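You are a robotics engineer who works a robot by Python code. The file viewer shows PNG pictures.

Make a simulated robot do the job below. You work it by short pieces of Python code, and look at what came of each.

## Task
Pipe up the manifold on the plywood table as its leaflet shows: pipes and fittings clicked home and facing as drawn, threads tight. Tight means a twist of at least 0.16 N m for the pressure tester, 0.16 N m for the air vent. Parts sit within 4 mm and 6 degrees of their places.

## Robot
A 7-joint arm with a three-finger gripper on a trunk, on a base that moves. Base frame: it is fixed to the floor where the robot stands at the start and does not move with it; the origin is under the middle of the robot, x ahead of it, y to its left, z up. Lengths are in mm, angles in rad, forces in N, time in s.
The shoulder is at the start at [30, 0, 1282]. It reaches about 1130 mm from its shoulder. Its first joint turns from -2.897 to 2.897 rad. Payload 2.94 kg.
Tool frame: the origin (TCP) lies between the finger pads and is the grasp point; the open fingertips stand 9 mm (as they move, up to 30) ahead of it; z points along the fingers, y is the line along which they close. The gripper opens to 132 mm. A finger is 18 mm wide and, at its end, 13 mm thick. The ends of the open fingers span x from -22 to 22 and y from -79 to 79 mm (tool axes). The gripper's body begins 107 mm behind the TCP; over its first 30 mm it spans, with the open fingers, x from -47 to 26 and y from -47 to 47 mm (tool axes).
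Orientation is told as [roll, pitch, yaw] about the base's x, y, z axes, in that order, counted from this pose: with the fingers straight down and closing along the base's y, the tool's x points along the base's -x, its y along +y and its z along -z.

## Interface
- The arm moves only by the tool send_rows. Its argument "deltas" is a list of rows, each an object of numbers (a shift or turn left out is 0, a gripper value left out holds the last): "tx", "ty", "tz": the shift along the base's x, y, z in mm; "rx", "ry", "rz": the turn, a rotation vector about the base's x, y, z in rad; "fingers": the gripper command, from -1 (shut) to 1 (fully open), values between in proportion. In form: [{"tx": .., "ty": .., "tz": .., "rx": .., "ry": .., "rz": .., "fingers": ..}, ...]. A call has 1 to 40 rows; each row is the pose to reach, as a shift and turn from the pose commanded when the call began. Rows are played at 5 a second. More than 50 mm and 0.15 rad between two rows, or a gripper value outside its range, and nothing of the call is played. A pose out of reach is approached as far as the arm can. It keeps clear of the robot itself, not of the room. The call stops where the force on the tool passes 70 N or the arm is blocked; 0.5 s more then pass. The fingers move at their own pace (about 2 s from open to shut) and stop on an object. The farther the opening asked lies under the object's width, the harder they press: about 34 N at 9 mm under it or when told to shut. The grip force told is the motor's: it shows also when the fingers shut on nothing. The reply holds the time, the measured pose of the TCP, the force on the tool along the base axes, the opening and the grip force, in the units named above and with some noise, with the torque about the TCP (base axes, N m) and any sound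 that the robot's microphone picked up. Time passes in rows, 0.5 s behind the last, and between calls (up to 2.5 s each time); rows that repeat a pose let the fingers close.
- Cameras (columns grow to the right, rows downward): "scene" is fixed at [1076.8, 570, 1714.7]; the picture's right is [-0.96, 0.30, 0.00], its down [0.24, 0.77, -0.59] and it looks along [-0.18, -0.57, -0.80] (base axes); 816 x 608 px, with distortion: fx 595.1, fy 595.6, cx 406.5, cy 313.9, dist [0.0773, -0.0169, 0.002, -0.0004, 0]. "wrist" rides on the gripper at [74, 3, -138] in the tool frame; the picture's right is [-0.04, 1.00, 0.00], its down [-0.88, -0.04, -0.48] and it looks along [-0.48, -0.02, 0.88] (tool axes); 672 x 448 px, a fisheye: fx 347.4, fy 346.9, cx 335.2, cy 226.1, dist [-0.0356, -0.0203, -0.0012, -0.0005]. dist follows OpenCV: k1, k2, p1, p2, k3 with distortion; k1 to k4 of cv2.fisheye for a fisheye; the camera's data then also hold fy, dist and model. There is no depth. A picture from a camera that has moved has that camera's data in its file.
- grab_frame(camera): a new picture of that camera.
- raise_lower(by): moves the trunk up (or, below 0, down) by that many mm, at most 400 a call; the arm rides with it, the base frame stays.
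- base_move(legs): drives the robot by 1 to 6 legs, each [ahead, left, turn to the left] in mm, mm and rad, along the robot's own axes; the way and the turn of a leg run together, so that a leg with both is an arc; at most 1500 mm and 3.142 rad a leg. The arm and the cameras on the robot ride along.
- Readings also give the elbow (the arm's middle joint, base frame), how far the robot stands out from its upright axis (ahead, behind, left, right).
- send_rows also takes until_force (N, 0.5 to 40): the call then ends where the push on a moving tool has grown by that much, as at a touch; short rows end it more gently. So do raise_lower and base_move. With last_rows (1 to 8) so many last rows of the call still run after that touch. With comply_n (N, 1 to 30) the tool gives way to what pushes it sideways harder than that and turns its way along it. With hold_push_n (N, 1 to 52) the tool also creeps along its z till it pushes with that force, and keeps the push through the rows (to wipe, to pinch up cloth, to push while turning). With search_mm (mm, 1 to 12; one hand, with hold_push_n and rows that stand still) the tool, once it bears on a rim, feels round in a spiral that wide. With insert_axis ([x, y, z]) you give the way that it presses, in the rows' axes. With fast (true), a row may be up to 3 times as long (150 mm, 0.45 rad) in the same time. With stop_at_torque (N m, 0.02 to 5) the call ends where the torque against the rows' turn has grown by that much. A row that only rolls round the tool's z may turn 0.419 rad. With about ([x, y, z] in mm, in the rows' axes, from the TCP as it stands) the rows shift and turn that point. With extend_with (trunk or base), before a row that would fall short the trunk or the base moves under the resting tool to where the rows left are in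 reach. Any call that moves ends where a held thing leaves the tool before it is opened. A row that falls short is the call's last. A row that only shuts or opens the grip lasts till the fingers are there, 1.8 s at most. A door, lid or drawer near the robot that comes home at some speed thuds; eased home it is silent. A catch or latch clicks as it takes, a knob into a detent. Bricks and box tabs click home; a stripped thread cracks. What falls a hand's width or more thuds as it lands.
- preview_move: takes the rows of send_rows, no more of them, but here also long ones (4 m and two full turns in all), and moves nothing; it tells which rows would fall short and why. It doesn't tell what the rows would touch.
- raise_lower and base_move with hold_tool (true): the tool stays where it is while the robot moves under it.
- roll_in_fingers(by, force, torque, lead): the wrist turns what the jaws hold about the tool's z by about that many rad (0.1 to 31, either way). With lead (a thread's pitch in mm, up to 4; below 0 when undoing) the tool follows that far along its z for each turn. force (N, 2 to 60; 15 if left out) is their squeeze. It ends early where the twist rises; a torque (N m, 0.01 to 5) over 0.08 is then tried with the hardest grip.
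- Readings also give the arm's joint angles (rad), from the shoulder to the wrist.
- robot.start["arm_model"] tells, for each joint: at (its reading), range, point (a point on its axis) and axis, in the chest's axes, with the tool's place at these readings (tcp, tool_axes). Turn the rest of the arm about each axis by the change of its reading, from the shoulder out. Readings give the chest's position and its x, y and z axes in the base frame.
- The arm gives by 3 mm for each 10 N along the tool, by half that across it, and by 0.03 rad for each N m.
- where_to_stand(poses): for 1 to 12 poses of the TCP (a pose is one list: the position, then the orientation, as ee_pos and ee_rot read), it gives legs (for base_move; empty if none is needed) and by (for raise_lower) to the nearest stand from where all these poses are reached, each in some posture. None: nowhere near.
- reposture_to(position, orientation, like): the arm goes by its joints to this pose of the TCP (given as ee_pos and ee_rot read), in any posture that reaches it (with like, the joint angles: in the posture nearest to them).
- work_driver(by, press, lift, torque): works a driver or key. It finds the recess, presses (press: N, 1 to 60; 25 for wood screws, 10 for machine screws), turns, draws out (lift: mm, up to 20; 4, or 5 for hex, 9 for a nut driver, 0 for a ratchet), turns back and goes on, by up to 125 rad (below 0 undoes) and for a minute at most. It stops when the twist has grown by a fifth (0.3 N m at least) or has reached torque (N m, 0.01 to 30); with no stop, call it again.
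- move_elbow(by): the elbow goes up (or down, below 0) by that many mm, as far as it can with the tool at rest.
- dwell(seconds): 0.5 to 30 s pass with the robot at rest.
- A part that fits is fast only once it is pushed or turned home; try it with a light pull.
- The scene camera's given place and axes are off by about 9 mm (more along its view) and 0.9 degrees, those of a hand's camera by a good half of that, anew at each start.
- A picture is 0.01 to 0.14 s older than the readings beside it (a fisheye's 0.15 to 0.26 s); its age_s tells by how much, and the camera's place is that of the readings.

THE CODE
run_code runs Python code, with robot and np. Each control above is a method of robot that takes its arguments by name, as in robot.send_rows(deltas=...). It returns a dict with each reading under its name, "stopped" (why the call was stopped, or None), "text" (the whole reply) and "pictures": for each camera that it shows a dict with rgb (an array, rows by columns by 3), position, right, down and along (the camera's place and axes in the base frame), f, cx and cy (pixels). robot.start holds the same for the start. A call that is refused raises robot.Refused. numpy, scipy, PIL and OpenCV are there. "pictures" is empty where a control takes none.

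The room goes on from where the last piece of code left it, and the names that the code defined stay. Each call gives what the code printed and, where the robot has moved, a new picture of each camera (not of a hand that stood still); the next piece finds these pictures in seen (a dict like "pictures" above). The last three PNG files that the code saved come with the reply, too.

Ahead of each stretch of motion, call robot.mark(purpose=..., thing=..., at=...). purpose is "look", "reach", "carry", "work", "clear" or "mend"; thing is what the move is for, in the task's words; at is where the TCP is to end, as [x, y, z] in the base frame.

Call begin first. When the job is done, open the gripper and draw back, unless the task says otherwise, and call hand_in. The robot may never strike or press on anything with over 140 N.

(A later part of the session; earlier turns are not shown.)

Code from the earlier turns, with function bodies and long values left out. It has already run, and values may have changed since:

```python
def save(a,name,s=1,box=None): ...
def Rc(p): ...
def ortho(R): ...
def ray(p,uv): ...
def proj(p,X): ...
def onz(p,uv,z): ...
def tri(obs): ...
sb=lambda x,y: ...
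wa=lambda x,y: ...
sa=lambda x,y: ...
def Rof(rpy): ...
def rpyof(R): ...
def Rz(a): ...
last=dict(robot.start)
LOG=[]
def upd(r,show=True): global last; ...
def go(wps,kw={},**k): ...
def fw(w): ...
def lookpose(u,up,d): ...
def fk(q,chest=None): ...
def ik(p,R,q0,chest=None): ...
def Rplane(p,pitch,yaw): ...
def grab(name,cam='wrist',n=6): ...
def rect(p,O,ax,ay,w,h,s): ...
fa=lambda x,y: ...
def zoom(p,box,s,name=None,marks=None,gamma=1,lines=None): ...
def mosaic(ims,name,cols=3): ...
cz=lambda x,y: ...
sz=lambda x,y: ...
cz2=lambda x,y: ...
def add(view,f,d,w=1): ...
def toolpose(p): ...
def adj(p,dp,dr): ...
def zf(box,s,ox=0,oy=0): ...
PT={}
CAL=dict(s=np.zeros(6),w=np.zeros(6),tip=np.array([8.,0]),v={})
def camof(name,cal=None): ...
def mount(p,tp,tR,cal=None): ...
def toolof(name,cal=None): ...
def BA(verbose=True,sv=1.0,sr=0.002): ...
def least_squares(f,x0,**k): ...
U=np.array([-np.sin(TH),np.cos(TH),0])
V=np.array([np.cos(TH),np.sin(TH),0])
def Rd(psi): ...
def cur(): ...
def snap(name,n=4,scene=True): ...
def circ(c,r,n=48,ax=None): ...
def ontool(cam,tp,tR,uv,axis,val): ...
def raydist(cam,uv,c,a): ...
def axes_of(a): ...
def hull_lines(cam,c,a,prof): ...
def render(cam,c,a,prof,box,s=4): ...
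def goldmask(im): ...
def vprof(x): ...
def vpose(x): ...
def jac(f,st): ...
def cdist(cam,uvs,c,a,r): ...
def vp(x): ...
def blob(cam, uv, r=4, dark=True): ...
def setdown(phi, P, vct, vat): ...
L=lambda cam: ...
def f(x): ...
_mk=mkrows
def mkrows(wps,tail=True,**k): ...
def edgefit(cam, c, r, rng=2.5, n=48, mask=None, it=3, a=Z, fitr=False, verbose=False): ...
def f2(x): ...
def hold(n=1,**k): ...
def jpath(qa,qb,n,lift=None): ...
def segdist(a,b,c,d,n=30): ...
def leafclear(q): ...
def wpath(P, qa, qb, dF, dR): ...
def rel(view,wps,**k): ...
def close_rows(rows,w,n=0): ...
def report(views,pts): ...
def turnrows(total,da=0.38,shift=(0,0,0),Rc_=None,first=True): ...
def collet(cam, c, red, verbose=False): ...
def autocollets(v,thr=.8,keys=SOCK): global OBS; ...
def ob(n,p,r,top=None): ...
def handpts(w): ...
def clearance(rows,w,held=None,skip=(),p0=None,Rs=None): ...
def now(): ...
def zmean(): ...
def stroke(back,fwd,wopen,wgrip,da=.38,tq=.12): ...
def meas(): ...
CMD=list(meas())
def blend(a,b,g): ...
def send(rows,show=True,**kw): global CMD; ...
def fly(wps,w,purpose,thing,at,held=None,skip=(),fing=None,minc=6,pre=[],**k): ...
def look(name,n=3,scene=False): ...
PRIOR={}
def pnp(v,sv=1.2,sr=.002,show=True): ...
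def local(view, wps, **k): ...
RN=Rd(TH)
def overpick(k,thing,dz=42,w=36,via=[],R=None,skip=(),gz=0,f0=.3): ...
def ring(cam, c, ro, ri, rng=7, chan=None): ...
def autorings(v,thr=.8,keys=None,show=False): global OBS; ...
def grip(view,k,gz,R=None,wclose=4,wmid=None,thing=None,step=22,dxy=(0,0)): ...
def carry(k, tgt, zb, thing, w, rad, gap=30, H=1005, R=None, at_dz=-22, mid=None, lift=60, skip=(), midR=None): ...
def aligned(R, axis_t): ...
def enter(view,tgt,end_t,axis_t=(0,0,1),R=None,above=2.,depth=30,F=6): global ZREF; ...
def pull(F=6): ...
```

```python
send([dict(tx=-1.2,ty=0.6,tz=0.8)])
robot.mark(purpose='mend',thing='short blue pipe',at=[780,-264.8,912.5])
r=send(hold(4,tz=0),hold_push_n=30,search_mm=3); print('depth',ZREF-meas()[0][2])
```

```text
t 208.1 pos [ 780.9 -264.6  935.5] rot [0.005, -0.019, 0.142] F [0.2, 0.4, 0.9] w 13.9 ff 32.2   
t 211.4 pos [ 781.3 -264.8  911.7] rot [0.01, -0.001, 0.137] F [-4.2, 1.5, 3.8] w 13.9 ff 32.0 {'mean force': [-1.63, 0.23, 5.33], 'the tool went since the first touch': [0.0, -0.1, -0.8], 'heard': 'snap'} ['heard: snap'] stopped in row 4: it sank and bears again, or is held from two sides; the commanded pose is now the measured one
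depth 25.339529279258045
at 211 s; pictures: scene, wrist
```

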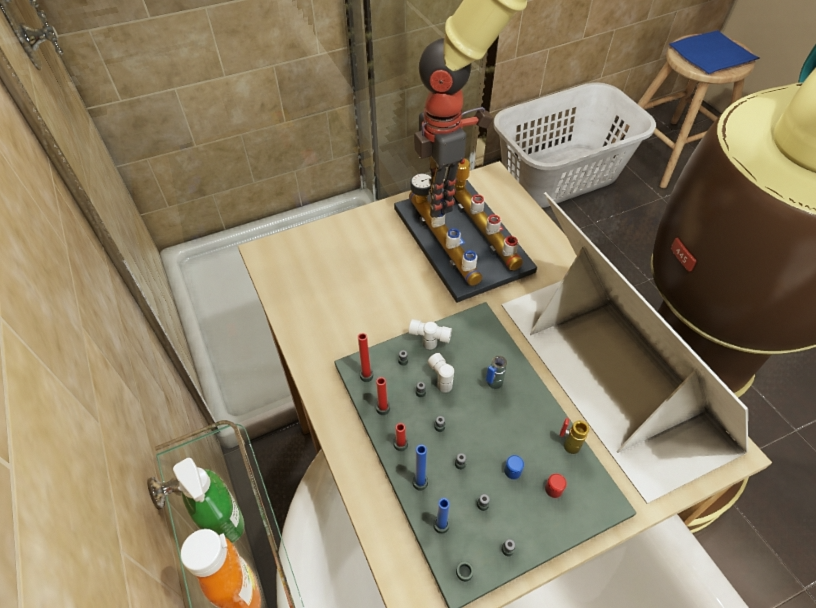

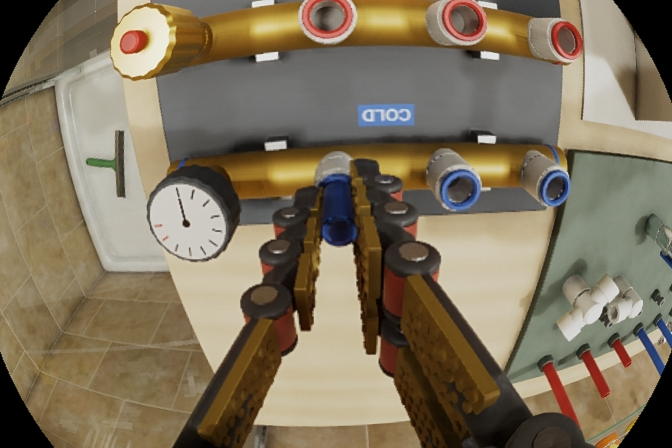

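```python
def pull(F=3):
    z0=meas()[0][2]; f0=max(last['force'][2],0); a=f0*.3
    r=send([dict(tz=float(z)) for z in a+.6+np.arange(0,11)*.5],show=False,until_force=F+f0); dz=meas()[0][2]-z0
    ok=bool(r['stopped']) and dz<3 and 'heard' not in r
    print('pull:','HOLDS' if ok else 'FREE?','force',r['force'],'rose',round(dz,1),r.get('heard',''),(r['stopped'] or '')[:18])
    return ok
pull()
```

```text
pull: HOLDS force [-1.1, 2.1, -0.4] rose 0.6  stopped in row 5:
at 213 s; pictures: scene, wrist
```

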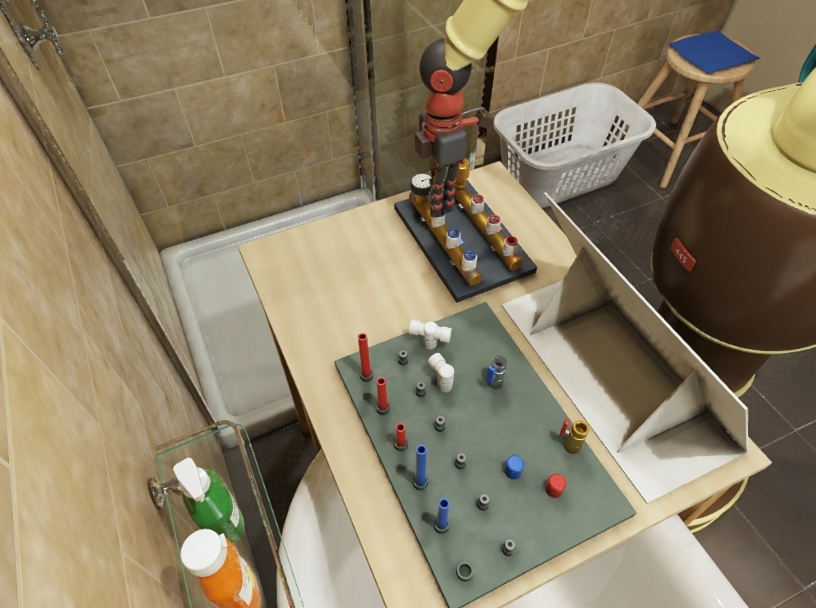

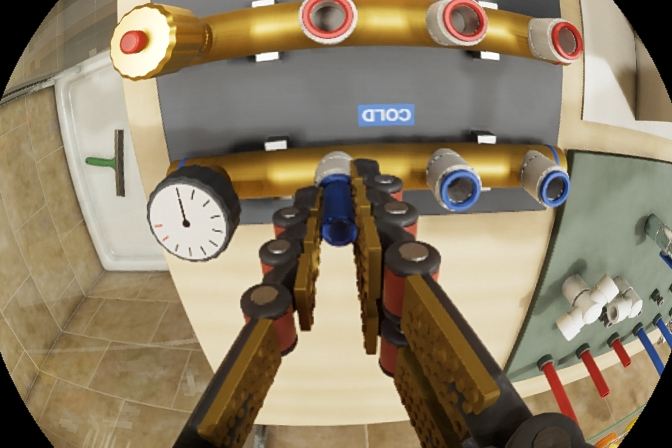

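```python
def mkrows(wps,tail=True,**k):
    rows=_mk(wps,**k)
    if tail and len(rows)>=1:
        a=rows[-2] if len(rows)>1 else {k_:0 for k_ in rows[-1]}; b=rows[-1]; ms=[]
        for fr in (.35,.08):
            m=dict(b)
            for k_ in ('tx','ty','tz','rx','ry','rz'): m[k_]=round(b[k_]-(b[k_]-a.get(k_,0))*fr,4)
            ms.append(m)
        rows=rows[:-1]+ms+[b]
    return rows
TOP={}
def placed(k,s,top,r=7.5): TOP[s]=top; ob(s,PT[s],14,878); ob('p'+s,PT[s],r,top)
def leave_to(k,thing,s,wopen=34,w=36,dz=45,R=None,H=1000,gz=0,rise=48,mid=[],skip=(),minc=6):
    # open, rise off the placed part, fly to just over part k
    tp,tR=CMD; p=PT[k]; R=RN if R is None else R
    a=np.r_[tp[:2]+(p[:2]-tp[:2])*.12,max(H,tp[2]+rise)]
    wps=[(tp+[0,0,rise],tR),(a,tR)]+mid+[([p[0],p[1],max(p[2]+dz+35,min(H,a[2])-20)],R),([p[0],p[1],p[2]+dz],R)]
    return fly(wps,max(w,wopen),'reach',thing,[p[0],p[1],p[2]+gz],skip=('p'+s,s,'f'+s)+tuple(skip),fing=(fw(w),.4),pre=[],minc=minc)
def release(thing,w):
    robot.mark(purpose='clear',thing=thing,at=(CMD[0]+[0,0,48]).round(1).tolist()); return send([dict(fingers=fw(w))],show=False)
placed('blueS','c1',912.5)
release('short blue pipe',32)
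leave_to('blueM','medium blue pipe','c1',w=32,gz=-15)
Q=look('R1'); autorings('R1'); pnp('R1')
r,tgt=grip('R1','blueM',-15)
Q=look('R2'); tp,tR=toolof('R2'); print('pipe top in tool',tR.T@(PT['blueM']-tp))
```

```text
clearance [('blueM', 20), ('gauge', 20), ('blueL', 21), ('c2', 26)]
t 219.0 pos [962.  301.6 943.7] rot [-0.002, -0.0, 0.154] F [-0.3, -0.7, 0.3] w 31.6 ff 0.0   
pnp R1 [1.  0.9 0.3] [ 0.03  0.03 -0.01] rms px 0.41 ['blueL', 'blueM', 'i1', 'i2', 'i3', 'i4', 'i5', 'i6', 'redM', 'redS']
target [962.81 302.01 900.96] vs map [0.6 0.5 0. ]
t 221.4 pos [961.5 300.9 886.7] rot [-0.003, 0.006, 0.143] F [-0.2, -0.3, 0.2] w 13.2 ff 31.1   
pipe top in tool [ -0.67   0.48 -14.31]
at 221 s; pictures: scene, wrist
```

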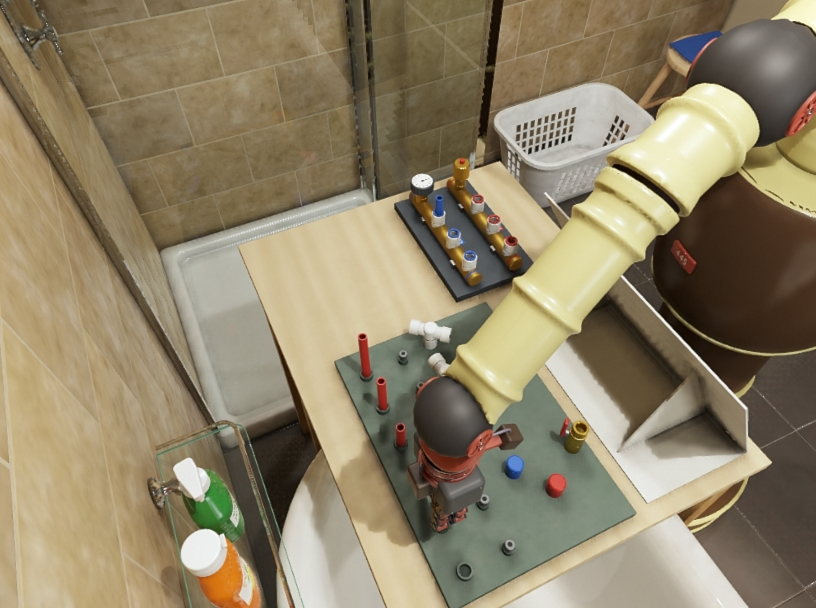

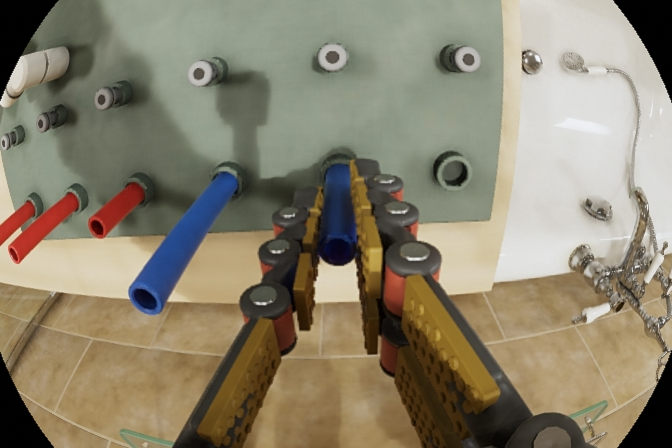

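```python
def showpipe(v,top_t,end_t,s,name='a.png',box=(285,120,395,290),sc=5,r=7.5,tgt=None,rt=11.2):
    Q=camof(v); tp,tR=toolof(v); tgt=PT[s] if tgt is None else tgt
    print('target in tool',(tR.T@(tgt-tp)).round(2))
    return zoom(Q,box,sc,name,gamma=.7,lines=[proj(Q,circ(tp+tR@p,r,ax=(tR[:,0],tR[:,1]))) for p in (top_t,end_t)]+[(proj(Q,circ(tgt,rt)),(255,255,0))])
carry('blueM',PT['c2'],75.7,'medium blue pipe',15,7.5,gap=14,H=1025,mid=(860,0))
look('R3'); autocollets('R3',.78); pnp('R3'); showpipe('R3',[0,1.3,-14.3],[.3,-.3,75.7],'c2')
```

```text
clearance [('c2', 14), ('blueL', 21), ('c1', 46), ('c3', 46)]
t 226.8 pos [ 771.2 -200.3  967.8] rot [-0.002, -0.0, 0.144] F [-0.5, 0.1, 0.3] w 13.2 ff 31.0   
pnp R3 [-0.1 -0.7  0.2] [-0.02  0.01  0.06] rms px 0.19 ['h1', 'c3']
target in tool [ 0.86  0.89 90.07]
at 227 s; pictures: scene, wrist, a.png
```

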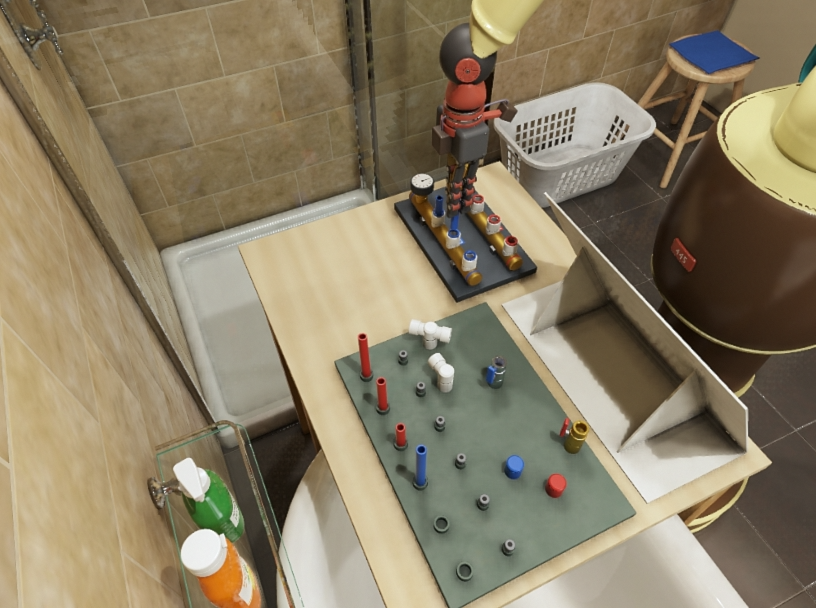

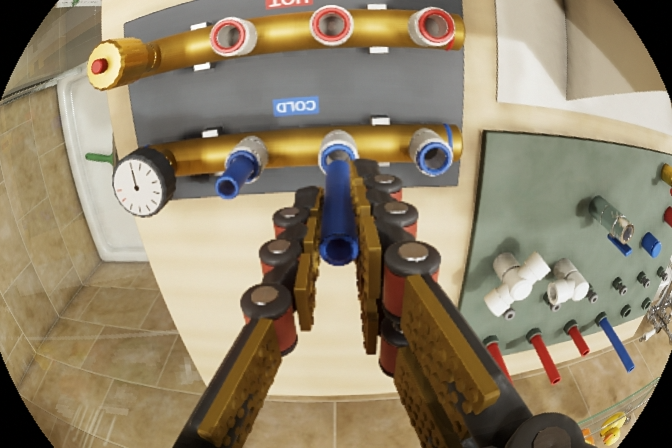

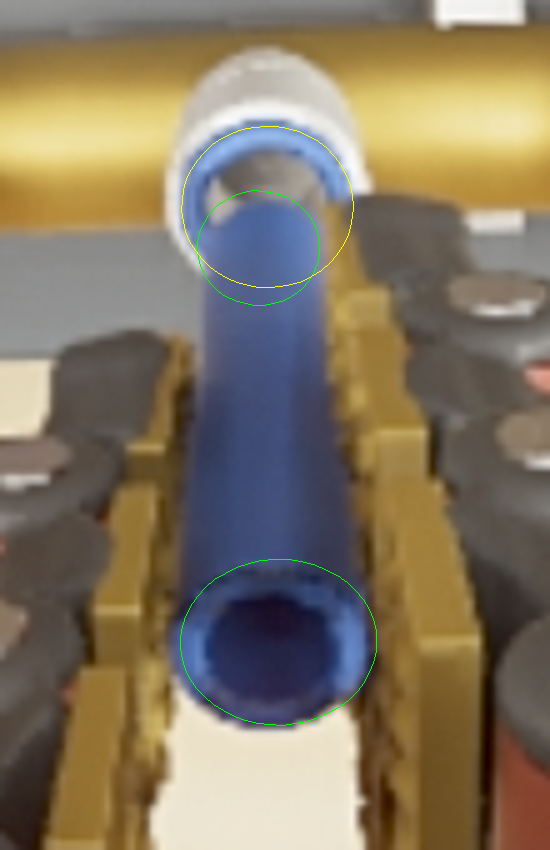

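```python
def press(view,tgt,end_t,thing,axis_t=(0,0,1),R=None,above=2.5,F=28,depth=25,search=3):
    global ZREF
    R=aligned(RN if R is None else R,np.array(axis_t,float)); p=np.array(tgt)+[0,0,above]-R@np.array(end_t)
    ZREF=p[2]-above-CAL['v'][view][2]+PRIOR[view][2]
    send(local(view,[(p,R)],step=20,tail=False),show=False)
    robot.mark(purpose='work',thing=thing,at=(p-[0,0,above+depth]).round(1).tolist())
    r=send(hold(4,tz=0),hold_push_n=F,search_mm=search); d=ZREF-meas()[0][2]; print('   depth',round(d,1))
    return r,d
r,d=press('R3',PT['c2'],[-.6,.4,75.5],'medium blue pipe')
if 'snap' in str(r.get('heard')): ok=pull()
```

```text
t 231.8 pos [ 770.6 -200.6  928.1] rot [-0.003, 0.008, 0.144] F [-2.7, 0.1, 4.4] w 13.2 ff 30.9 {'mean force': [0.89, -0.94, 4.61], 'the tool went since the first touch': [0.8, -0.3, -0.9], 'heard': 'snap'} ['heard: snap'] stopped in row 4: it sank and bears again, or is held from two sides; the commanded pose is now the measured one
   depth 25.1
pull: HOLDS force [0.6, 1.2, -1.9] rose 0.0  stopped in row 6:
at 233 s; pictures: scene, wrist
```

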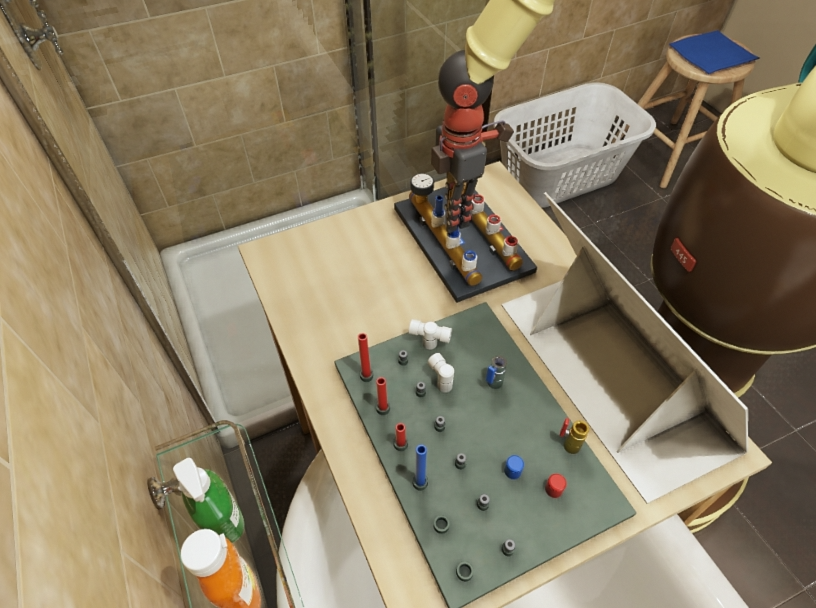

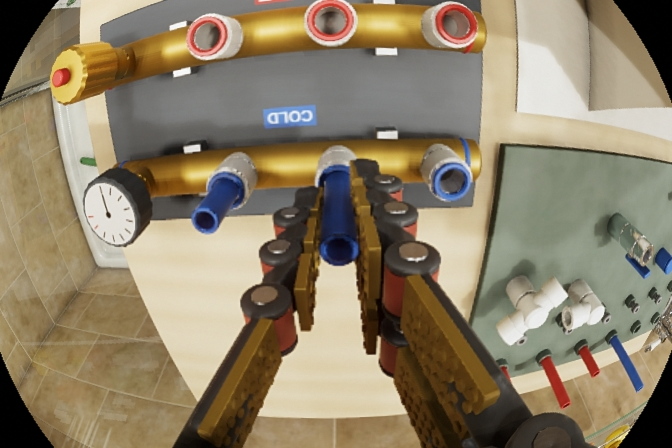

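```python
placed('blueM','c2',942.7)
release('medium blue pipe',32)
leave_to('blueL','long blue pipe','c2',w=32,gz=-25,rise=56,H=1005)
look('T1'); autorings('T1'); pnp('T1')
r,tgt=grip('T1','blueL',-25,step=25)
assert 11<r['width']<16
look('T2'); tp,tR=toolof('T2'); zt=(tR.T@(PT['blueL']-tp))[2]; print('top z',zt)
carry('blueL',PT['c3'],zt+120,'long blue pipe',15,7.5,gap=14,H=1020,mid=(860,30),lift=70)
look('T3'); autocollets('T3',.78); pnp('T3'); showpipe('T3',[0,.6,zt],[-.3,.4,zt+120],'c3',box=(285,115,395,300))
```

```text
clearance [('blueL', 20), ('pc1', 26), ('c1', 35), ('c3', 37)]
t 239.0 pos [973.1 233.2 975.5] rot [-0.007, 0.0, 0.155] F [-0.3, -0.9, 0.4] w 31.8 ff 0.0   
pnp T1 [1.2 1.5 0.7] [ 0.07  0.02 -0.05] rms px 0.2 ['blueL', 'i2', 'i3', 'i4', 'i5', 'i6', 'redL', 'redM', 'redS']
target [973.25 232.25 931.26] vs map [-0.1  0.1  0. ]
t 241.4 pos [973.1 230.6 905.3] rot [-0.0, 0.0, 0.143] F [0.3, 0.3, 0.5] w 13.6 ff 31.8   
top z -26.00324152499305
clearance [('c3', 14), ('pc2', 40), ('redS', 42), ('c2', 46)]
t 245.7 pos [ 760.9 -134.8  986.3] rot [0.0, 0.001, 0.143] F [0.4, -0.1, 0.5] w 13.6 ff 32.0   
pnp T3 [-0.4 -2.4  0.7] [-0.05  0.02  0.04] rms px 0.26 ['h1', 'h2']
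target in tool [ -0.53   1.09 109.04]
at 246 s; pictures: scene, wrist, a.png
```

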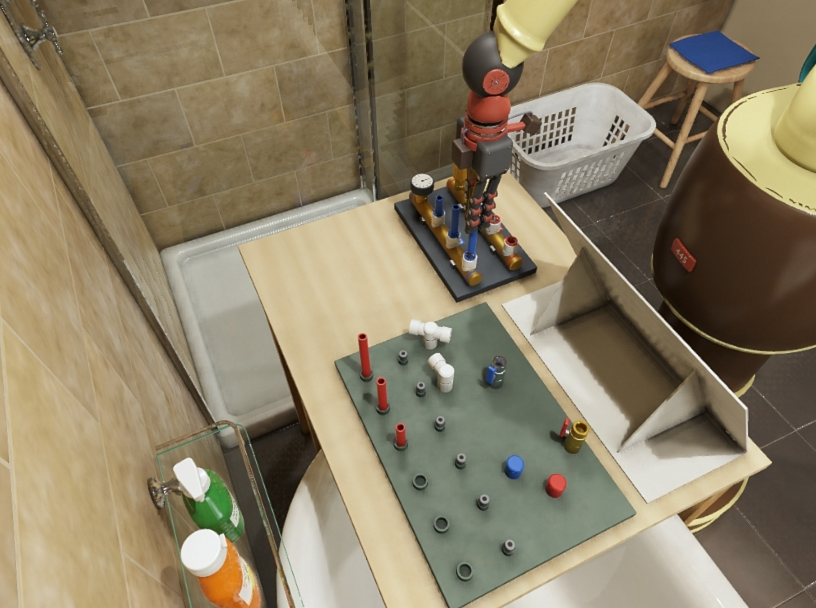

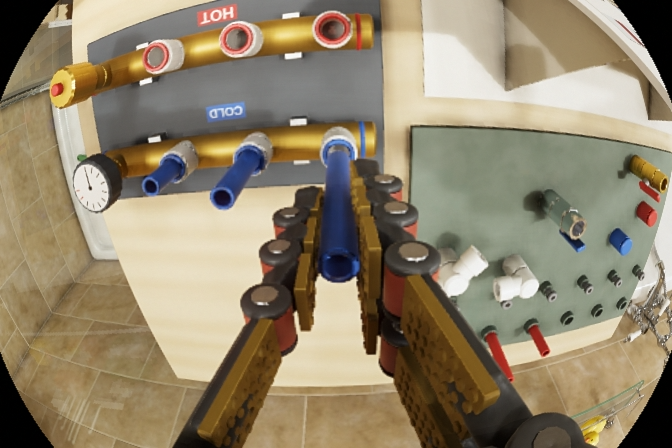

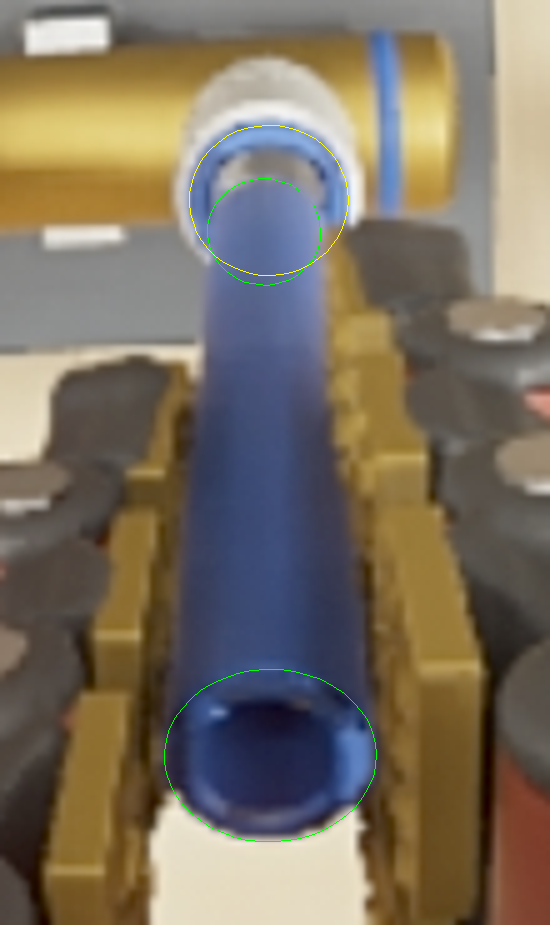

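```python
def half(v,g=.5): CAL['v'][v]=PRIOR[v]+(CAL['v'][v]-PRIOR[v])*g
half('T3')
r,d=press('T3',PT['c3'],[-.3,.5,zt+120],'long blue pipe')
if 'snap' in str(r.get('heard')): ok=pull()
```

```text
t 250.0 pos [ 762.1 -136.5  947. ] rot [0.001, 0.019, 0.15] F [-4.2, 1.9, 3.3] w 13.6 ff 31.7 {'mean force': [-1.28, -0.73, 7.8], 'the tool went since the first touch': [0.2, -0.6, -22.9], 'heard': 'snap'} ['heard: snap'] stopped in row 4: it sank and bears again, or is held from two sides; the commanded pose is now the measured one
   depth 24.6
pull: HOLDS force [0.3, 0.6, -2.2] rose -0.5  stopped in row 7:
at 252 s; pictures: scene, wrist
```

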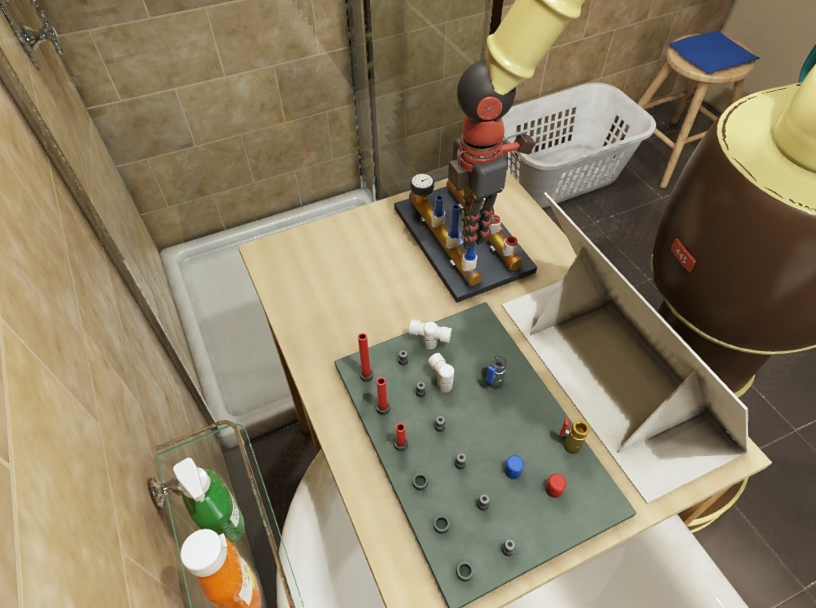

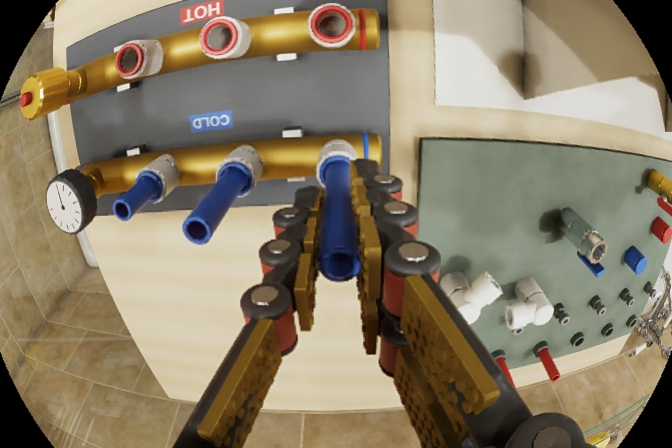

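```python
placed('blueL','c3',972.8)
release('long blue pipe',32)
leave_to('redM','medium red pipe','c3',w=32,gz=-15,rise=68,H=1015)
look('U1'); autorings('U1'); pnp('U1'); half('U1',.7)
r,tgt=grip('U1','redM',-15,step=25)
assert 11<r['width']<16
look('U2'); tp,tR=toolof('U2'); zt=(tR.T@(PT['redM']-tp))[2]; print('top z',zt)
carry('redM',PT['h1'],zt+90,'medium red pipe',15,7.5,gap=14,H=1045,mid=(830,-235),lift=70)
look('U3'); autocollets('U3',.78); pnp('U3'); showpipe('U3',[0,.6,zt],[-.3,.4,zt+90],'h1',box=(285,115,395,300))
```

```text
clearance [('redM', 20), ('pc2', 22), ('redL', 28), ('c2', 52)]
t 256.6 pos [994.3  92.8 946.8] rot [-0.005, -0.002, 0.149] F [0.0, -0.1, 0.8] w 31.5 ff 0.1   
pnp U1 [ 0.9  0.9 -0.7] [ 0.03  0.01 -0.  ] rms px 0.19 ['i1', 'i2', 'i3', 'i4', 'i5', 'i6', 'redL', 'redS']
target [994.6   93.47 900.97] vs map [0. 0. 0.]
t 258.8 pos [994.   92.6 885. ] rot [0.003, 0.001, 0.149] F [0.1, 1.0, -0.3] w 13.6 ff 29.9   
top z -15.972308869277292
clearance [('h1', 14), ('redL', 32), ('redS', 41), ('vent', 42)]
t 264.0 pos [ 690.8 -279.5  966.1] rot [-0.002, -0.0, 0.148] F [-0.9, -0.6, 0.2] w 13.6 ff 31.1   
pnp U3 [ 0.5 -1.4 -0.4] [-0.02 -0.01 -0.  ] rms px 0.1 ['h2']
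target in tool [-0.14  2.85 87.82]
at 264 s; pictures: scene, wrist, a.png
```

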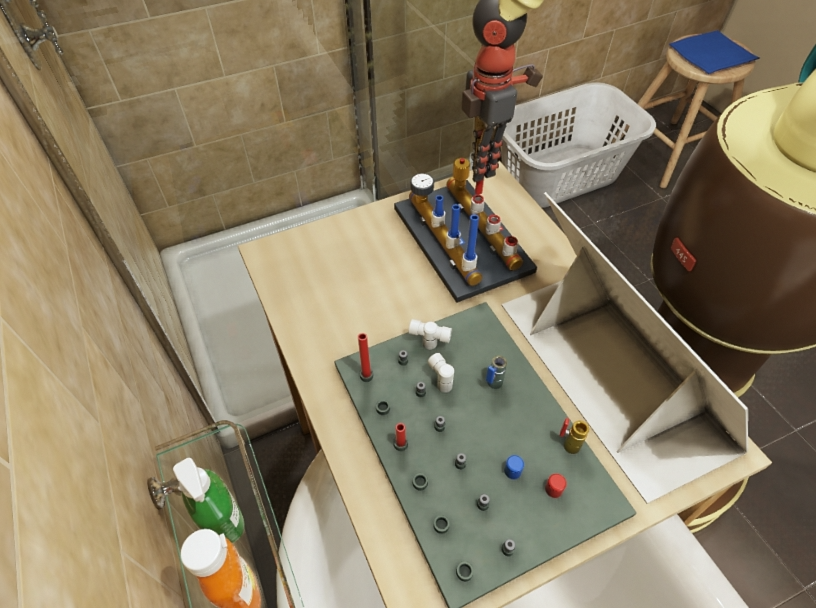

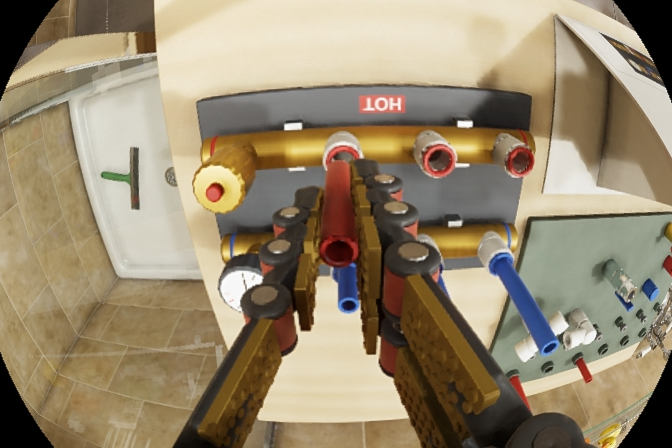

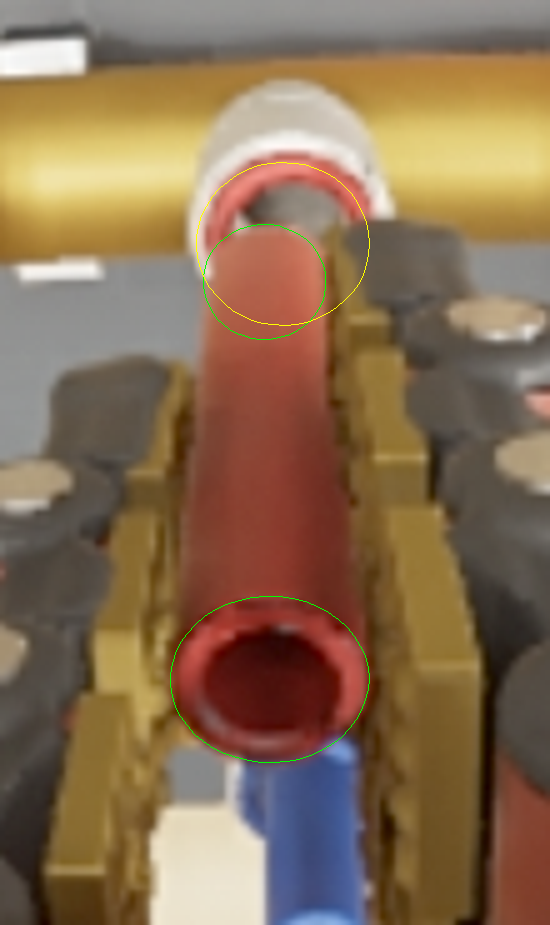

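```python
half('U3',.8)
r,d=press('U3',PT['h1'],[-.4,.4,zt+90],'medium red pipe')
if 'snap' in str(r.get('heard')): ok=pull()
```

```text
t 268.8 pos [ 692.2 -278.   927.2] rot [0.005, 0.007, 0.147] F [-3.4, 1.5, 4.3] w 13.6 ff 31.3 {'mean force': [-0.52, -0.42, 4.0], 'the tool went since the first touch': [0.1, -0.5, -0.8], 'heard': 'snap'} ['heard: snap'] stopped in row 4: it sank and bears again, or is held from two sides; the commanded pose is now the measured one
   depth 25.1
pull: HOLDS force [-1.3, 2.6, -1.5] rose -0.2  stopped in row 5:
at 270 s; pictures: scene, wrist
```

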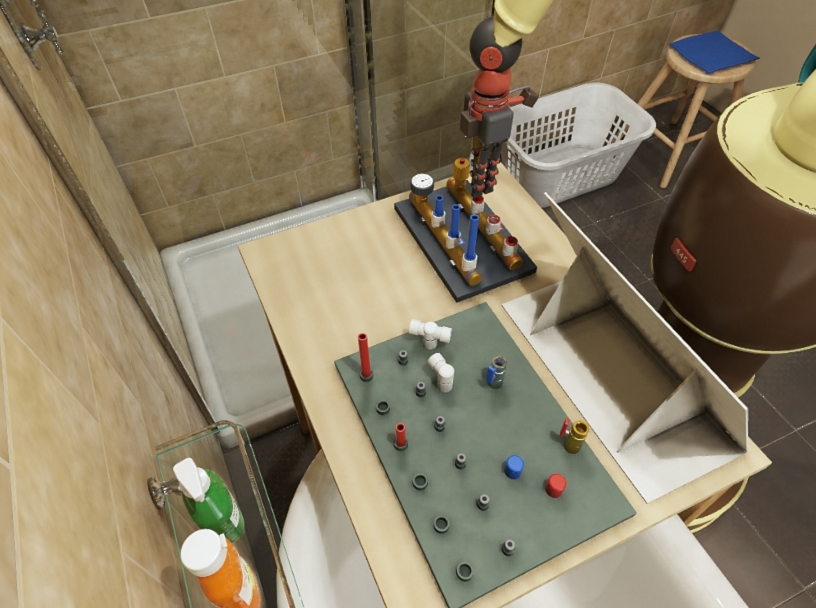

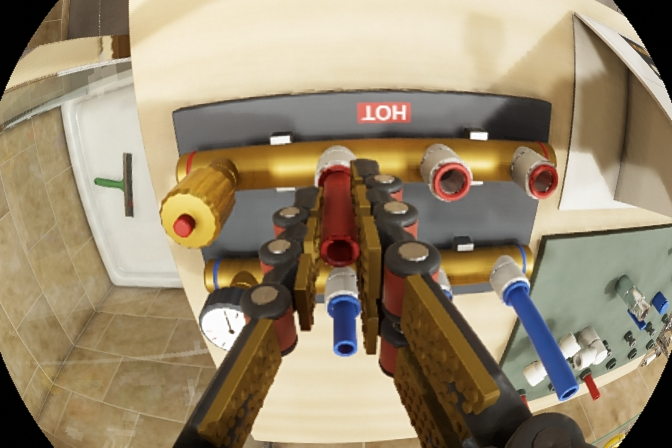

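```python
placed('redM','h1',943)
release('medium red pipe',32)
leave_to('redL','long red pipe','h1',w=32,gz=-25,rise=58,H=1030,mid=[([830,-190,1030],RN)])
look('V1'); autorings('V1'); pnp('V1'); half('V1',.7)
r,tgt=grip('V1','redL',-25,step=25)
assert 11<r['width']<16
look('V2'); tp,tR=toolof('V2'); zt=(tR.T@(PT['redL']-tp))[2]; print('top z',zt)
carry('redL',PT['h2'],zt+120,'long red pipe',15,7.5,gap=14,H=1065,mid=(820,-205),lift=70)
look('V3'); autocollets('V3',.75); pnp('V3'); showpipe('V3',[0,.6,zt],[-.3,.5,zt+120],'h2',box=(285,115,395,300))
```

```text
clearance [('redL', 20), ('vent', 23), ('h2', 36), ('pc3', 46)]
t 275.7 pos [1004.1   24.1  976.3] rot [-0.005, 0.002, 0.153] F [-0.2, 0.5, 0.3] w 31.5 ff 0.2   
pnp V1 [ 0.7  1.4 -0.2] [-0.04 -0.03  0.01] rms px 0.22 ['i1', 'i2', 'i3', 'i4', 'i5', 'i6', 'redL', 'redS']
target [1004.87   23.88  931.26] vs map [-0.1 -0.7  0. ]
t 278.4 pos [1004.1   22.8  906.6] rot [-0.001, -0.0, 0.145] F [-0.5, -0.6, 0.2] w 13.7 ff 31.5   
top z -24.625415230376888
clearance [('h2', 14), ('pc2', 27), ('ph1', 40), ('h1', 46)]
t 283.2 pos [ 681.5 -214.2  985.1] rot [-0.0, -0.002, 0.143] F [0.4, -0.4, -0.1] w 13.7 ff 31.3   
pnp: no points
target in tool [  0.57   0.18 107.13]
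at 283 s; pictures: scene, wrist, a.png
```

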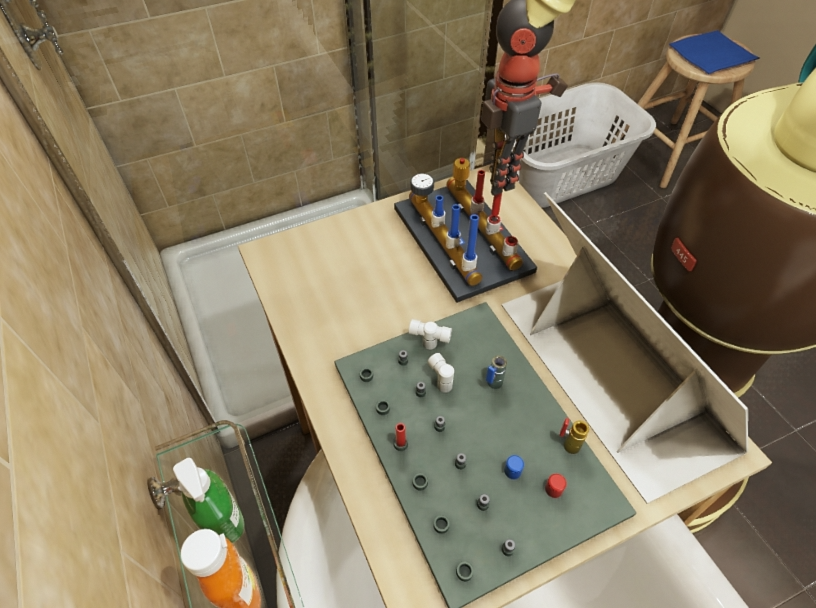

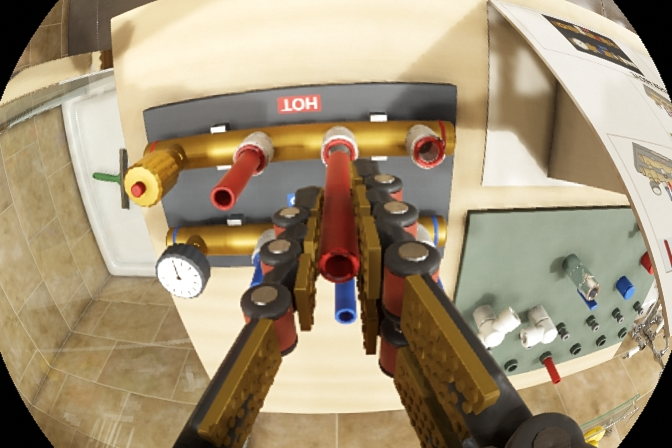

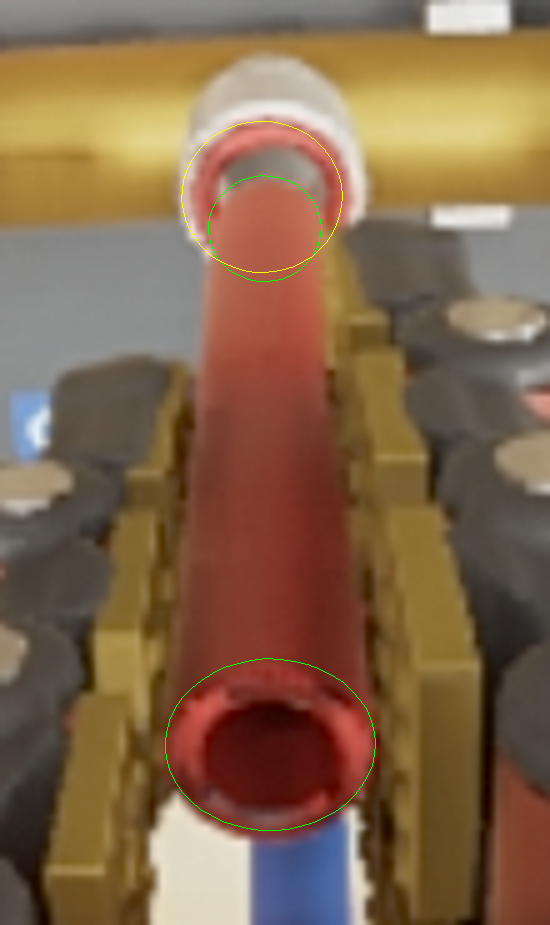

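```python
CAL['v']['V3'][:3]+=-0.9*U-0.4*V
r,d=press('V3',PT['h2'],[-.4,.5,94.4],'long red pipe')
if 'snap' in str(r.get('heard')): ok=pull()
```

```text
t 288.7 pos [ 682.3 -214.9  948.2] rot [0.003, 0.004, 0.155] F [-3.4, 1.1, 3.1] w 13.7 ff 30.9 {'mean force': [0.29, -1.4, 4.09], 'the tool went since the first touch': [0.4, -0.7, -0.8], 'heard': 'snap'} ['heard: snap'] stopped in row 4: it sank and bears again, or is held from two sides; the commanded pose is now the measured one
   depth 24.2
pull: HOLDS force [-1.7, 1.5, -1.9] rose 0.0  stopped in row 6:
at 290 s; pictures: scene, wrist
```

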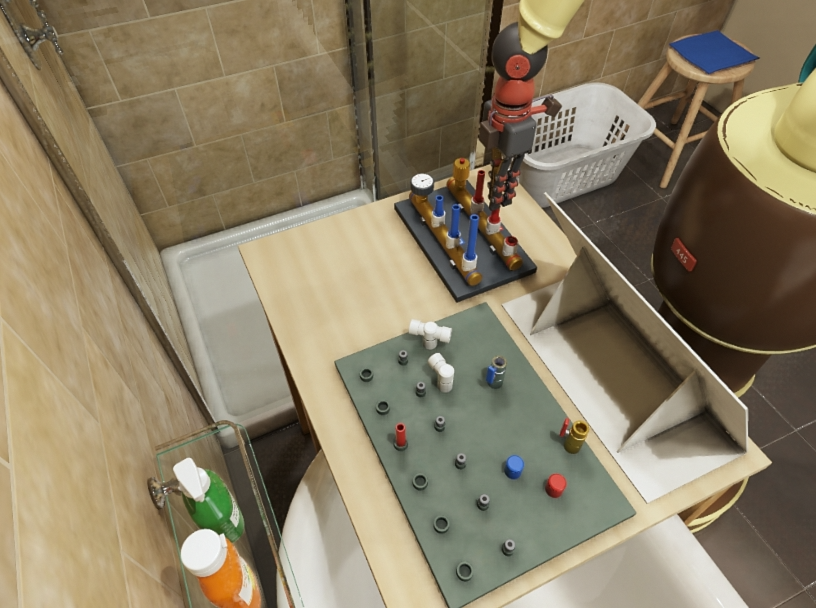

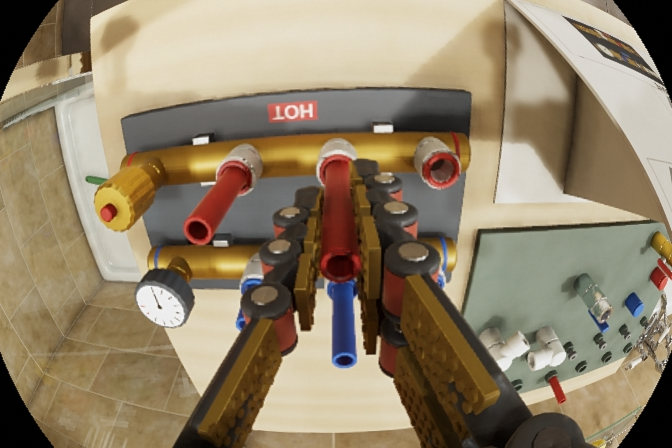

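```python
placed('redL','h2',973)
look('V4',scene=True)
def ov(v,box,s):
    tp,tR=toolof(v); cam=camof('s'+v); Ls=[]
    for z in (-107,-150,-190):
        Ls.append(proj(cam,[tp+tR@[x,y,z] for x,y in ((-50,-55),(28,-55),(28,55),(-50,55),(-50,-55))]))
    for z in (-112,-160): Ls.append((proj(cam,[tp+tR@[x,y,z] for x,y in ((55,-15),(95,-15),(95,21),(55,21),(55,-15))]),(255,255,0)))
    for z in (-210,-270): Ls.append((proj(cam,circ(tp+tR@[0,0,z],55)),(0,255,255)))
    return zoom(cam,box,s,lines=Ls,gamma=.7)
mosaic([ov('V4',(460,20,580,220),4.5),ov('P3',(370,15,490,215),4.5)],'a.png',2)
print('leaflet edge from h3 along U',(PT['topR']-PT['h3'])@U)
```

```text
leaflet edge from h3 along U 79.62177666190762
at 290 s; pictures: a.png
```

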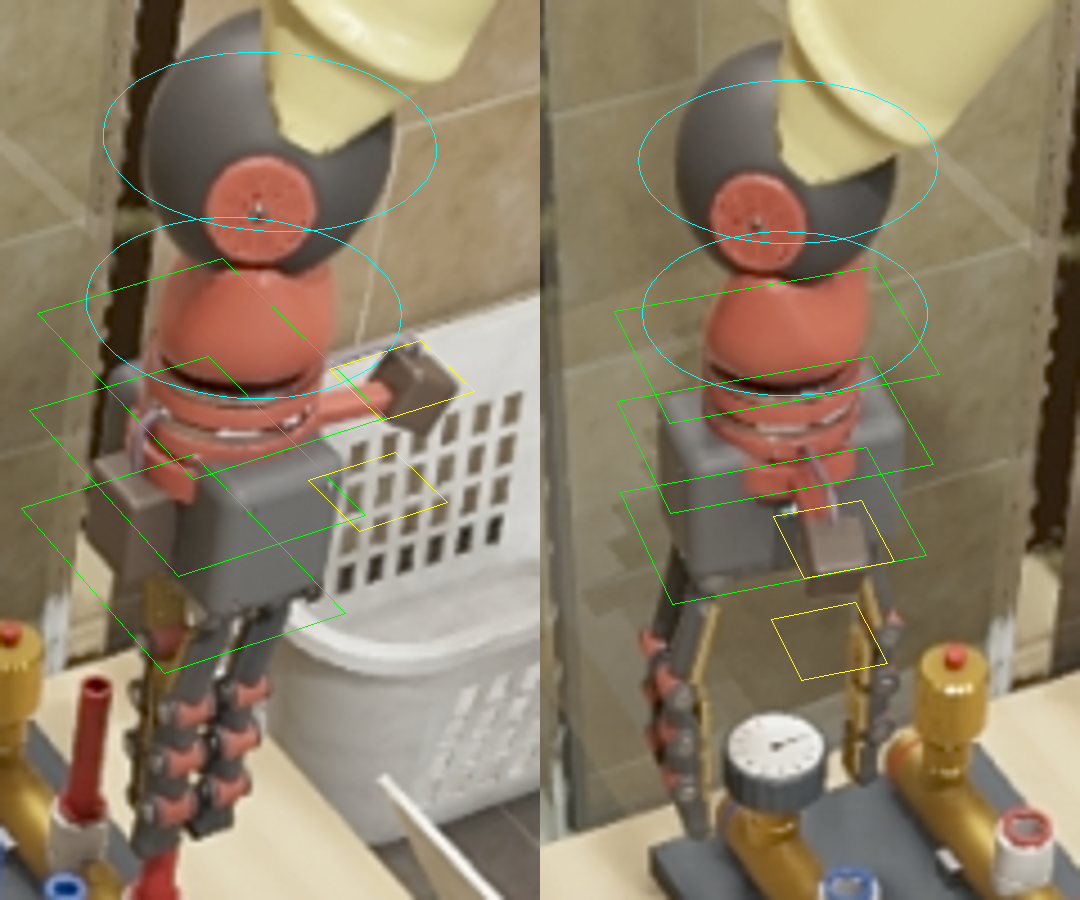

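```python
release('long red pipe',32)
leave_to('redS','short red pipe','h2',w=32,gz=0,rise=68,H=1035,mid=[([800,-140,1035],RN)])
look('X1'); autorings('X1'); pnp('X1'); half('X1',.7)
r,tgt=grip('X1','redS',0,step=25)
assert 11<r['width']<16
look('X2'); tp,tR=toolof('X2'); zt=(tR.T@(PT['redS']-tp))[2]; print('top z',zt)
carry('redS',PT['h3'],zt+60,'short red pipe',15,7.5,gap=14,H=1065,mid=(790,-135),lift=70)
look('X3',scene=True); showpipe('X3',[0,1,zt],[.2,-.1,zt+60],'h3',box=(285,115,395,280),sc=6)
```

```text
clearance [('redS', 20), ('ph1', 22), ('pc3', 33), ('h1', 53)]
t 296.3 pos [983.4 163.5 914.4] rot [-0.001, 0.002, 0.151] F [-0.3, 0.4, 0.1] w 31.6 ff 0.0   
pnp X1 [ 0.8  0.9 -0.3] [ 0.   -0.02  0.07] rms px 0.26 ['i2', 'i3', 'i4', 'i5', 'i6', 'redS']
target [983.83 162.6  870.96] vs map [ 0.  -0.5  0. ]
t 298.5 pos [984.2 161.7 869.2] rot [-0.003, 0.007, 0.143] F [0.3, 0.1, 0.0] w 13.8 ff 32.6   
top z -1.814911489073984
clearance [('h3', 14), ('leaflet', 25), ('ph2', 30), ('pc3', 34)]
t 304.0 pos [ 671.2 -149.2  949.2] rot [-0.003, 0.002, 0.143] F [0.5, -0.1, 0.0] w 13.6 ff 32.7   
target in tool [-0.31 -0.31 71.3 ]
at 304 s; pictures: scene, wrist, a.png
```

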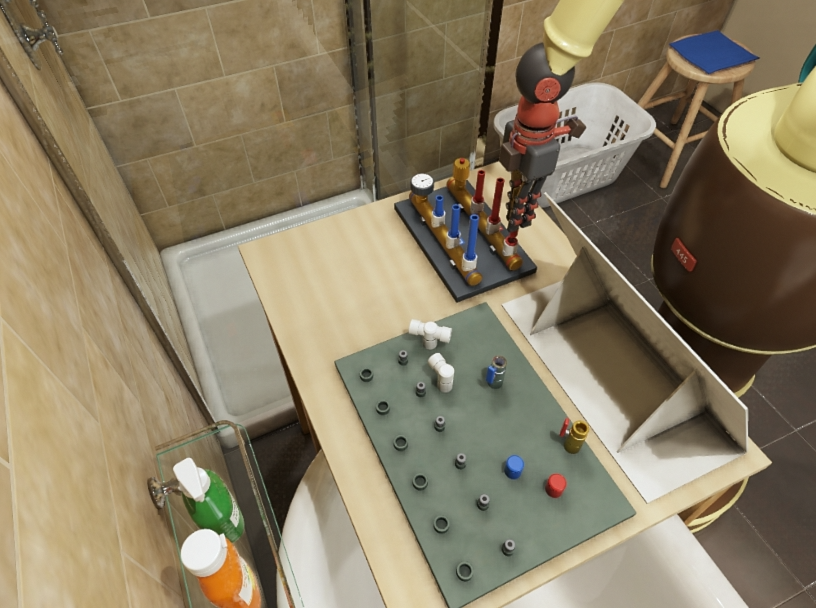

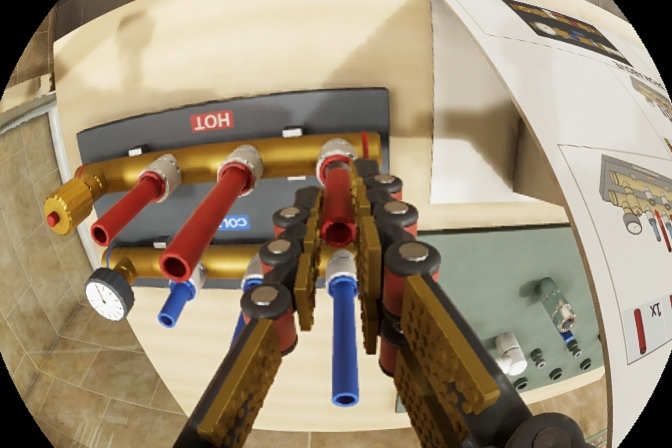

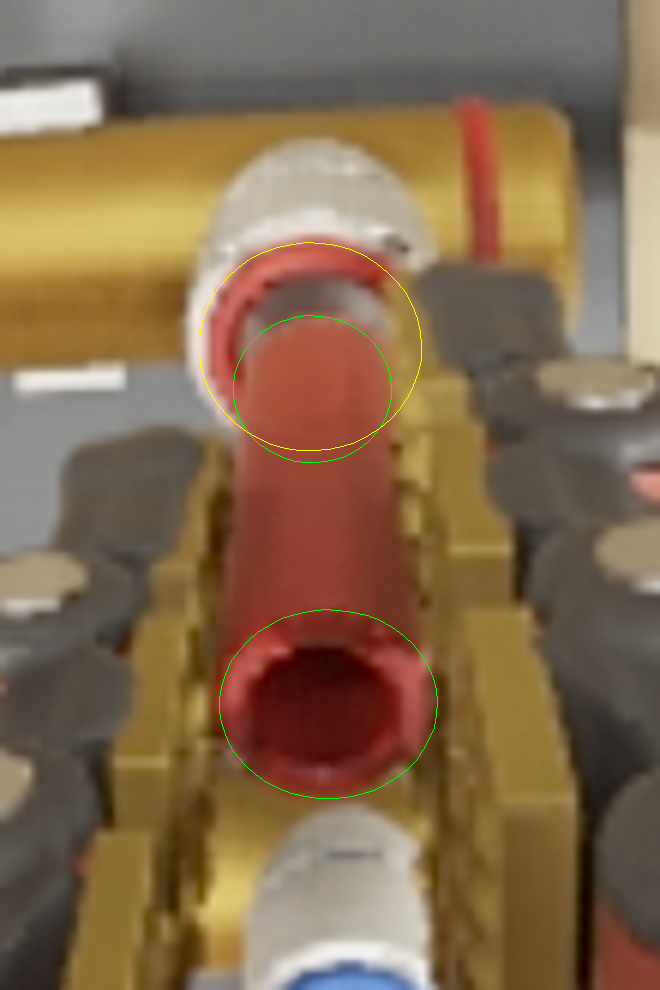

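```python
CAL['v']['X3'][:3]+=-0.7*U
r,d=press('X3',PT['h3'],[0,.5,zt+60],'short red pipe')
if 'snap' in str(r.get('heard')): ok=pull()
ims=[]
for v,k in (('Q2','i3'),('R2','i3'),('O2','i4'),('J','i1'),('G','i4'),('X2','i5')):
    cam=camof(v); u=proj(cam,PT[k]-[0,0,10]); b=(int(u[0])-26,int(u[1])-26,int(u[0])+26,int(u[1])+26)
    u1,s=ring(cam,PT[k],7.5,3.6); sh=u1-proj(cam,PT[k]) if s>.7 else 0
    ims.append(zoom(cam,b,10,gamma=.7,lines=[proj(cam,circ(PT[k]-[0,0,h],7.5))+sh for h in (0,10)]))
mosaic(ims,'a.png',3)
```

```text
t 310.2 pos [ 672.7 -149.1  910.9] rot [0.001, 0.002, 0.144] F [-1.8, -0.6, 3.0] w 13.6 ff 31.7 {'mean force': [1.78, -0.39, 3.8], 'the tool went since the first touch': [0.6, 0.1, -0.8], 'heard': 'snap'} ['heard: snap'] stopped in row 4: it sank and bears again, or is held from two sides; the commanded pose is now the measured one
   depth 25.2
pull: HOLDS force [-0.3, -0.5, -1.7] rose 0.8  stopped in row 4:
at 311 s; pictures: scene, wrist, a.png
```

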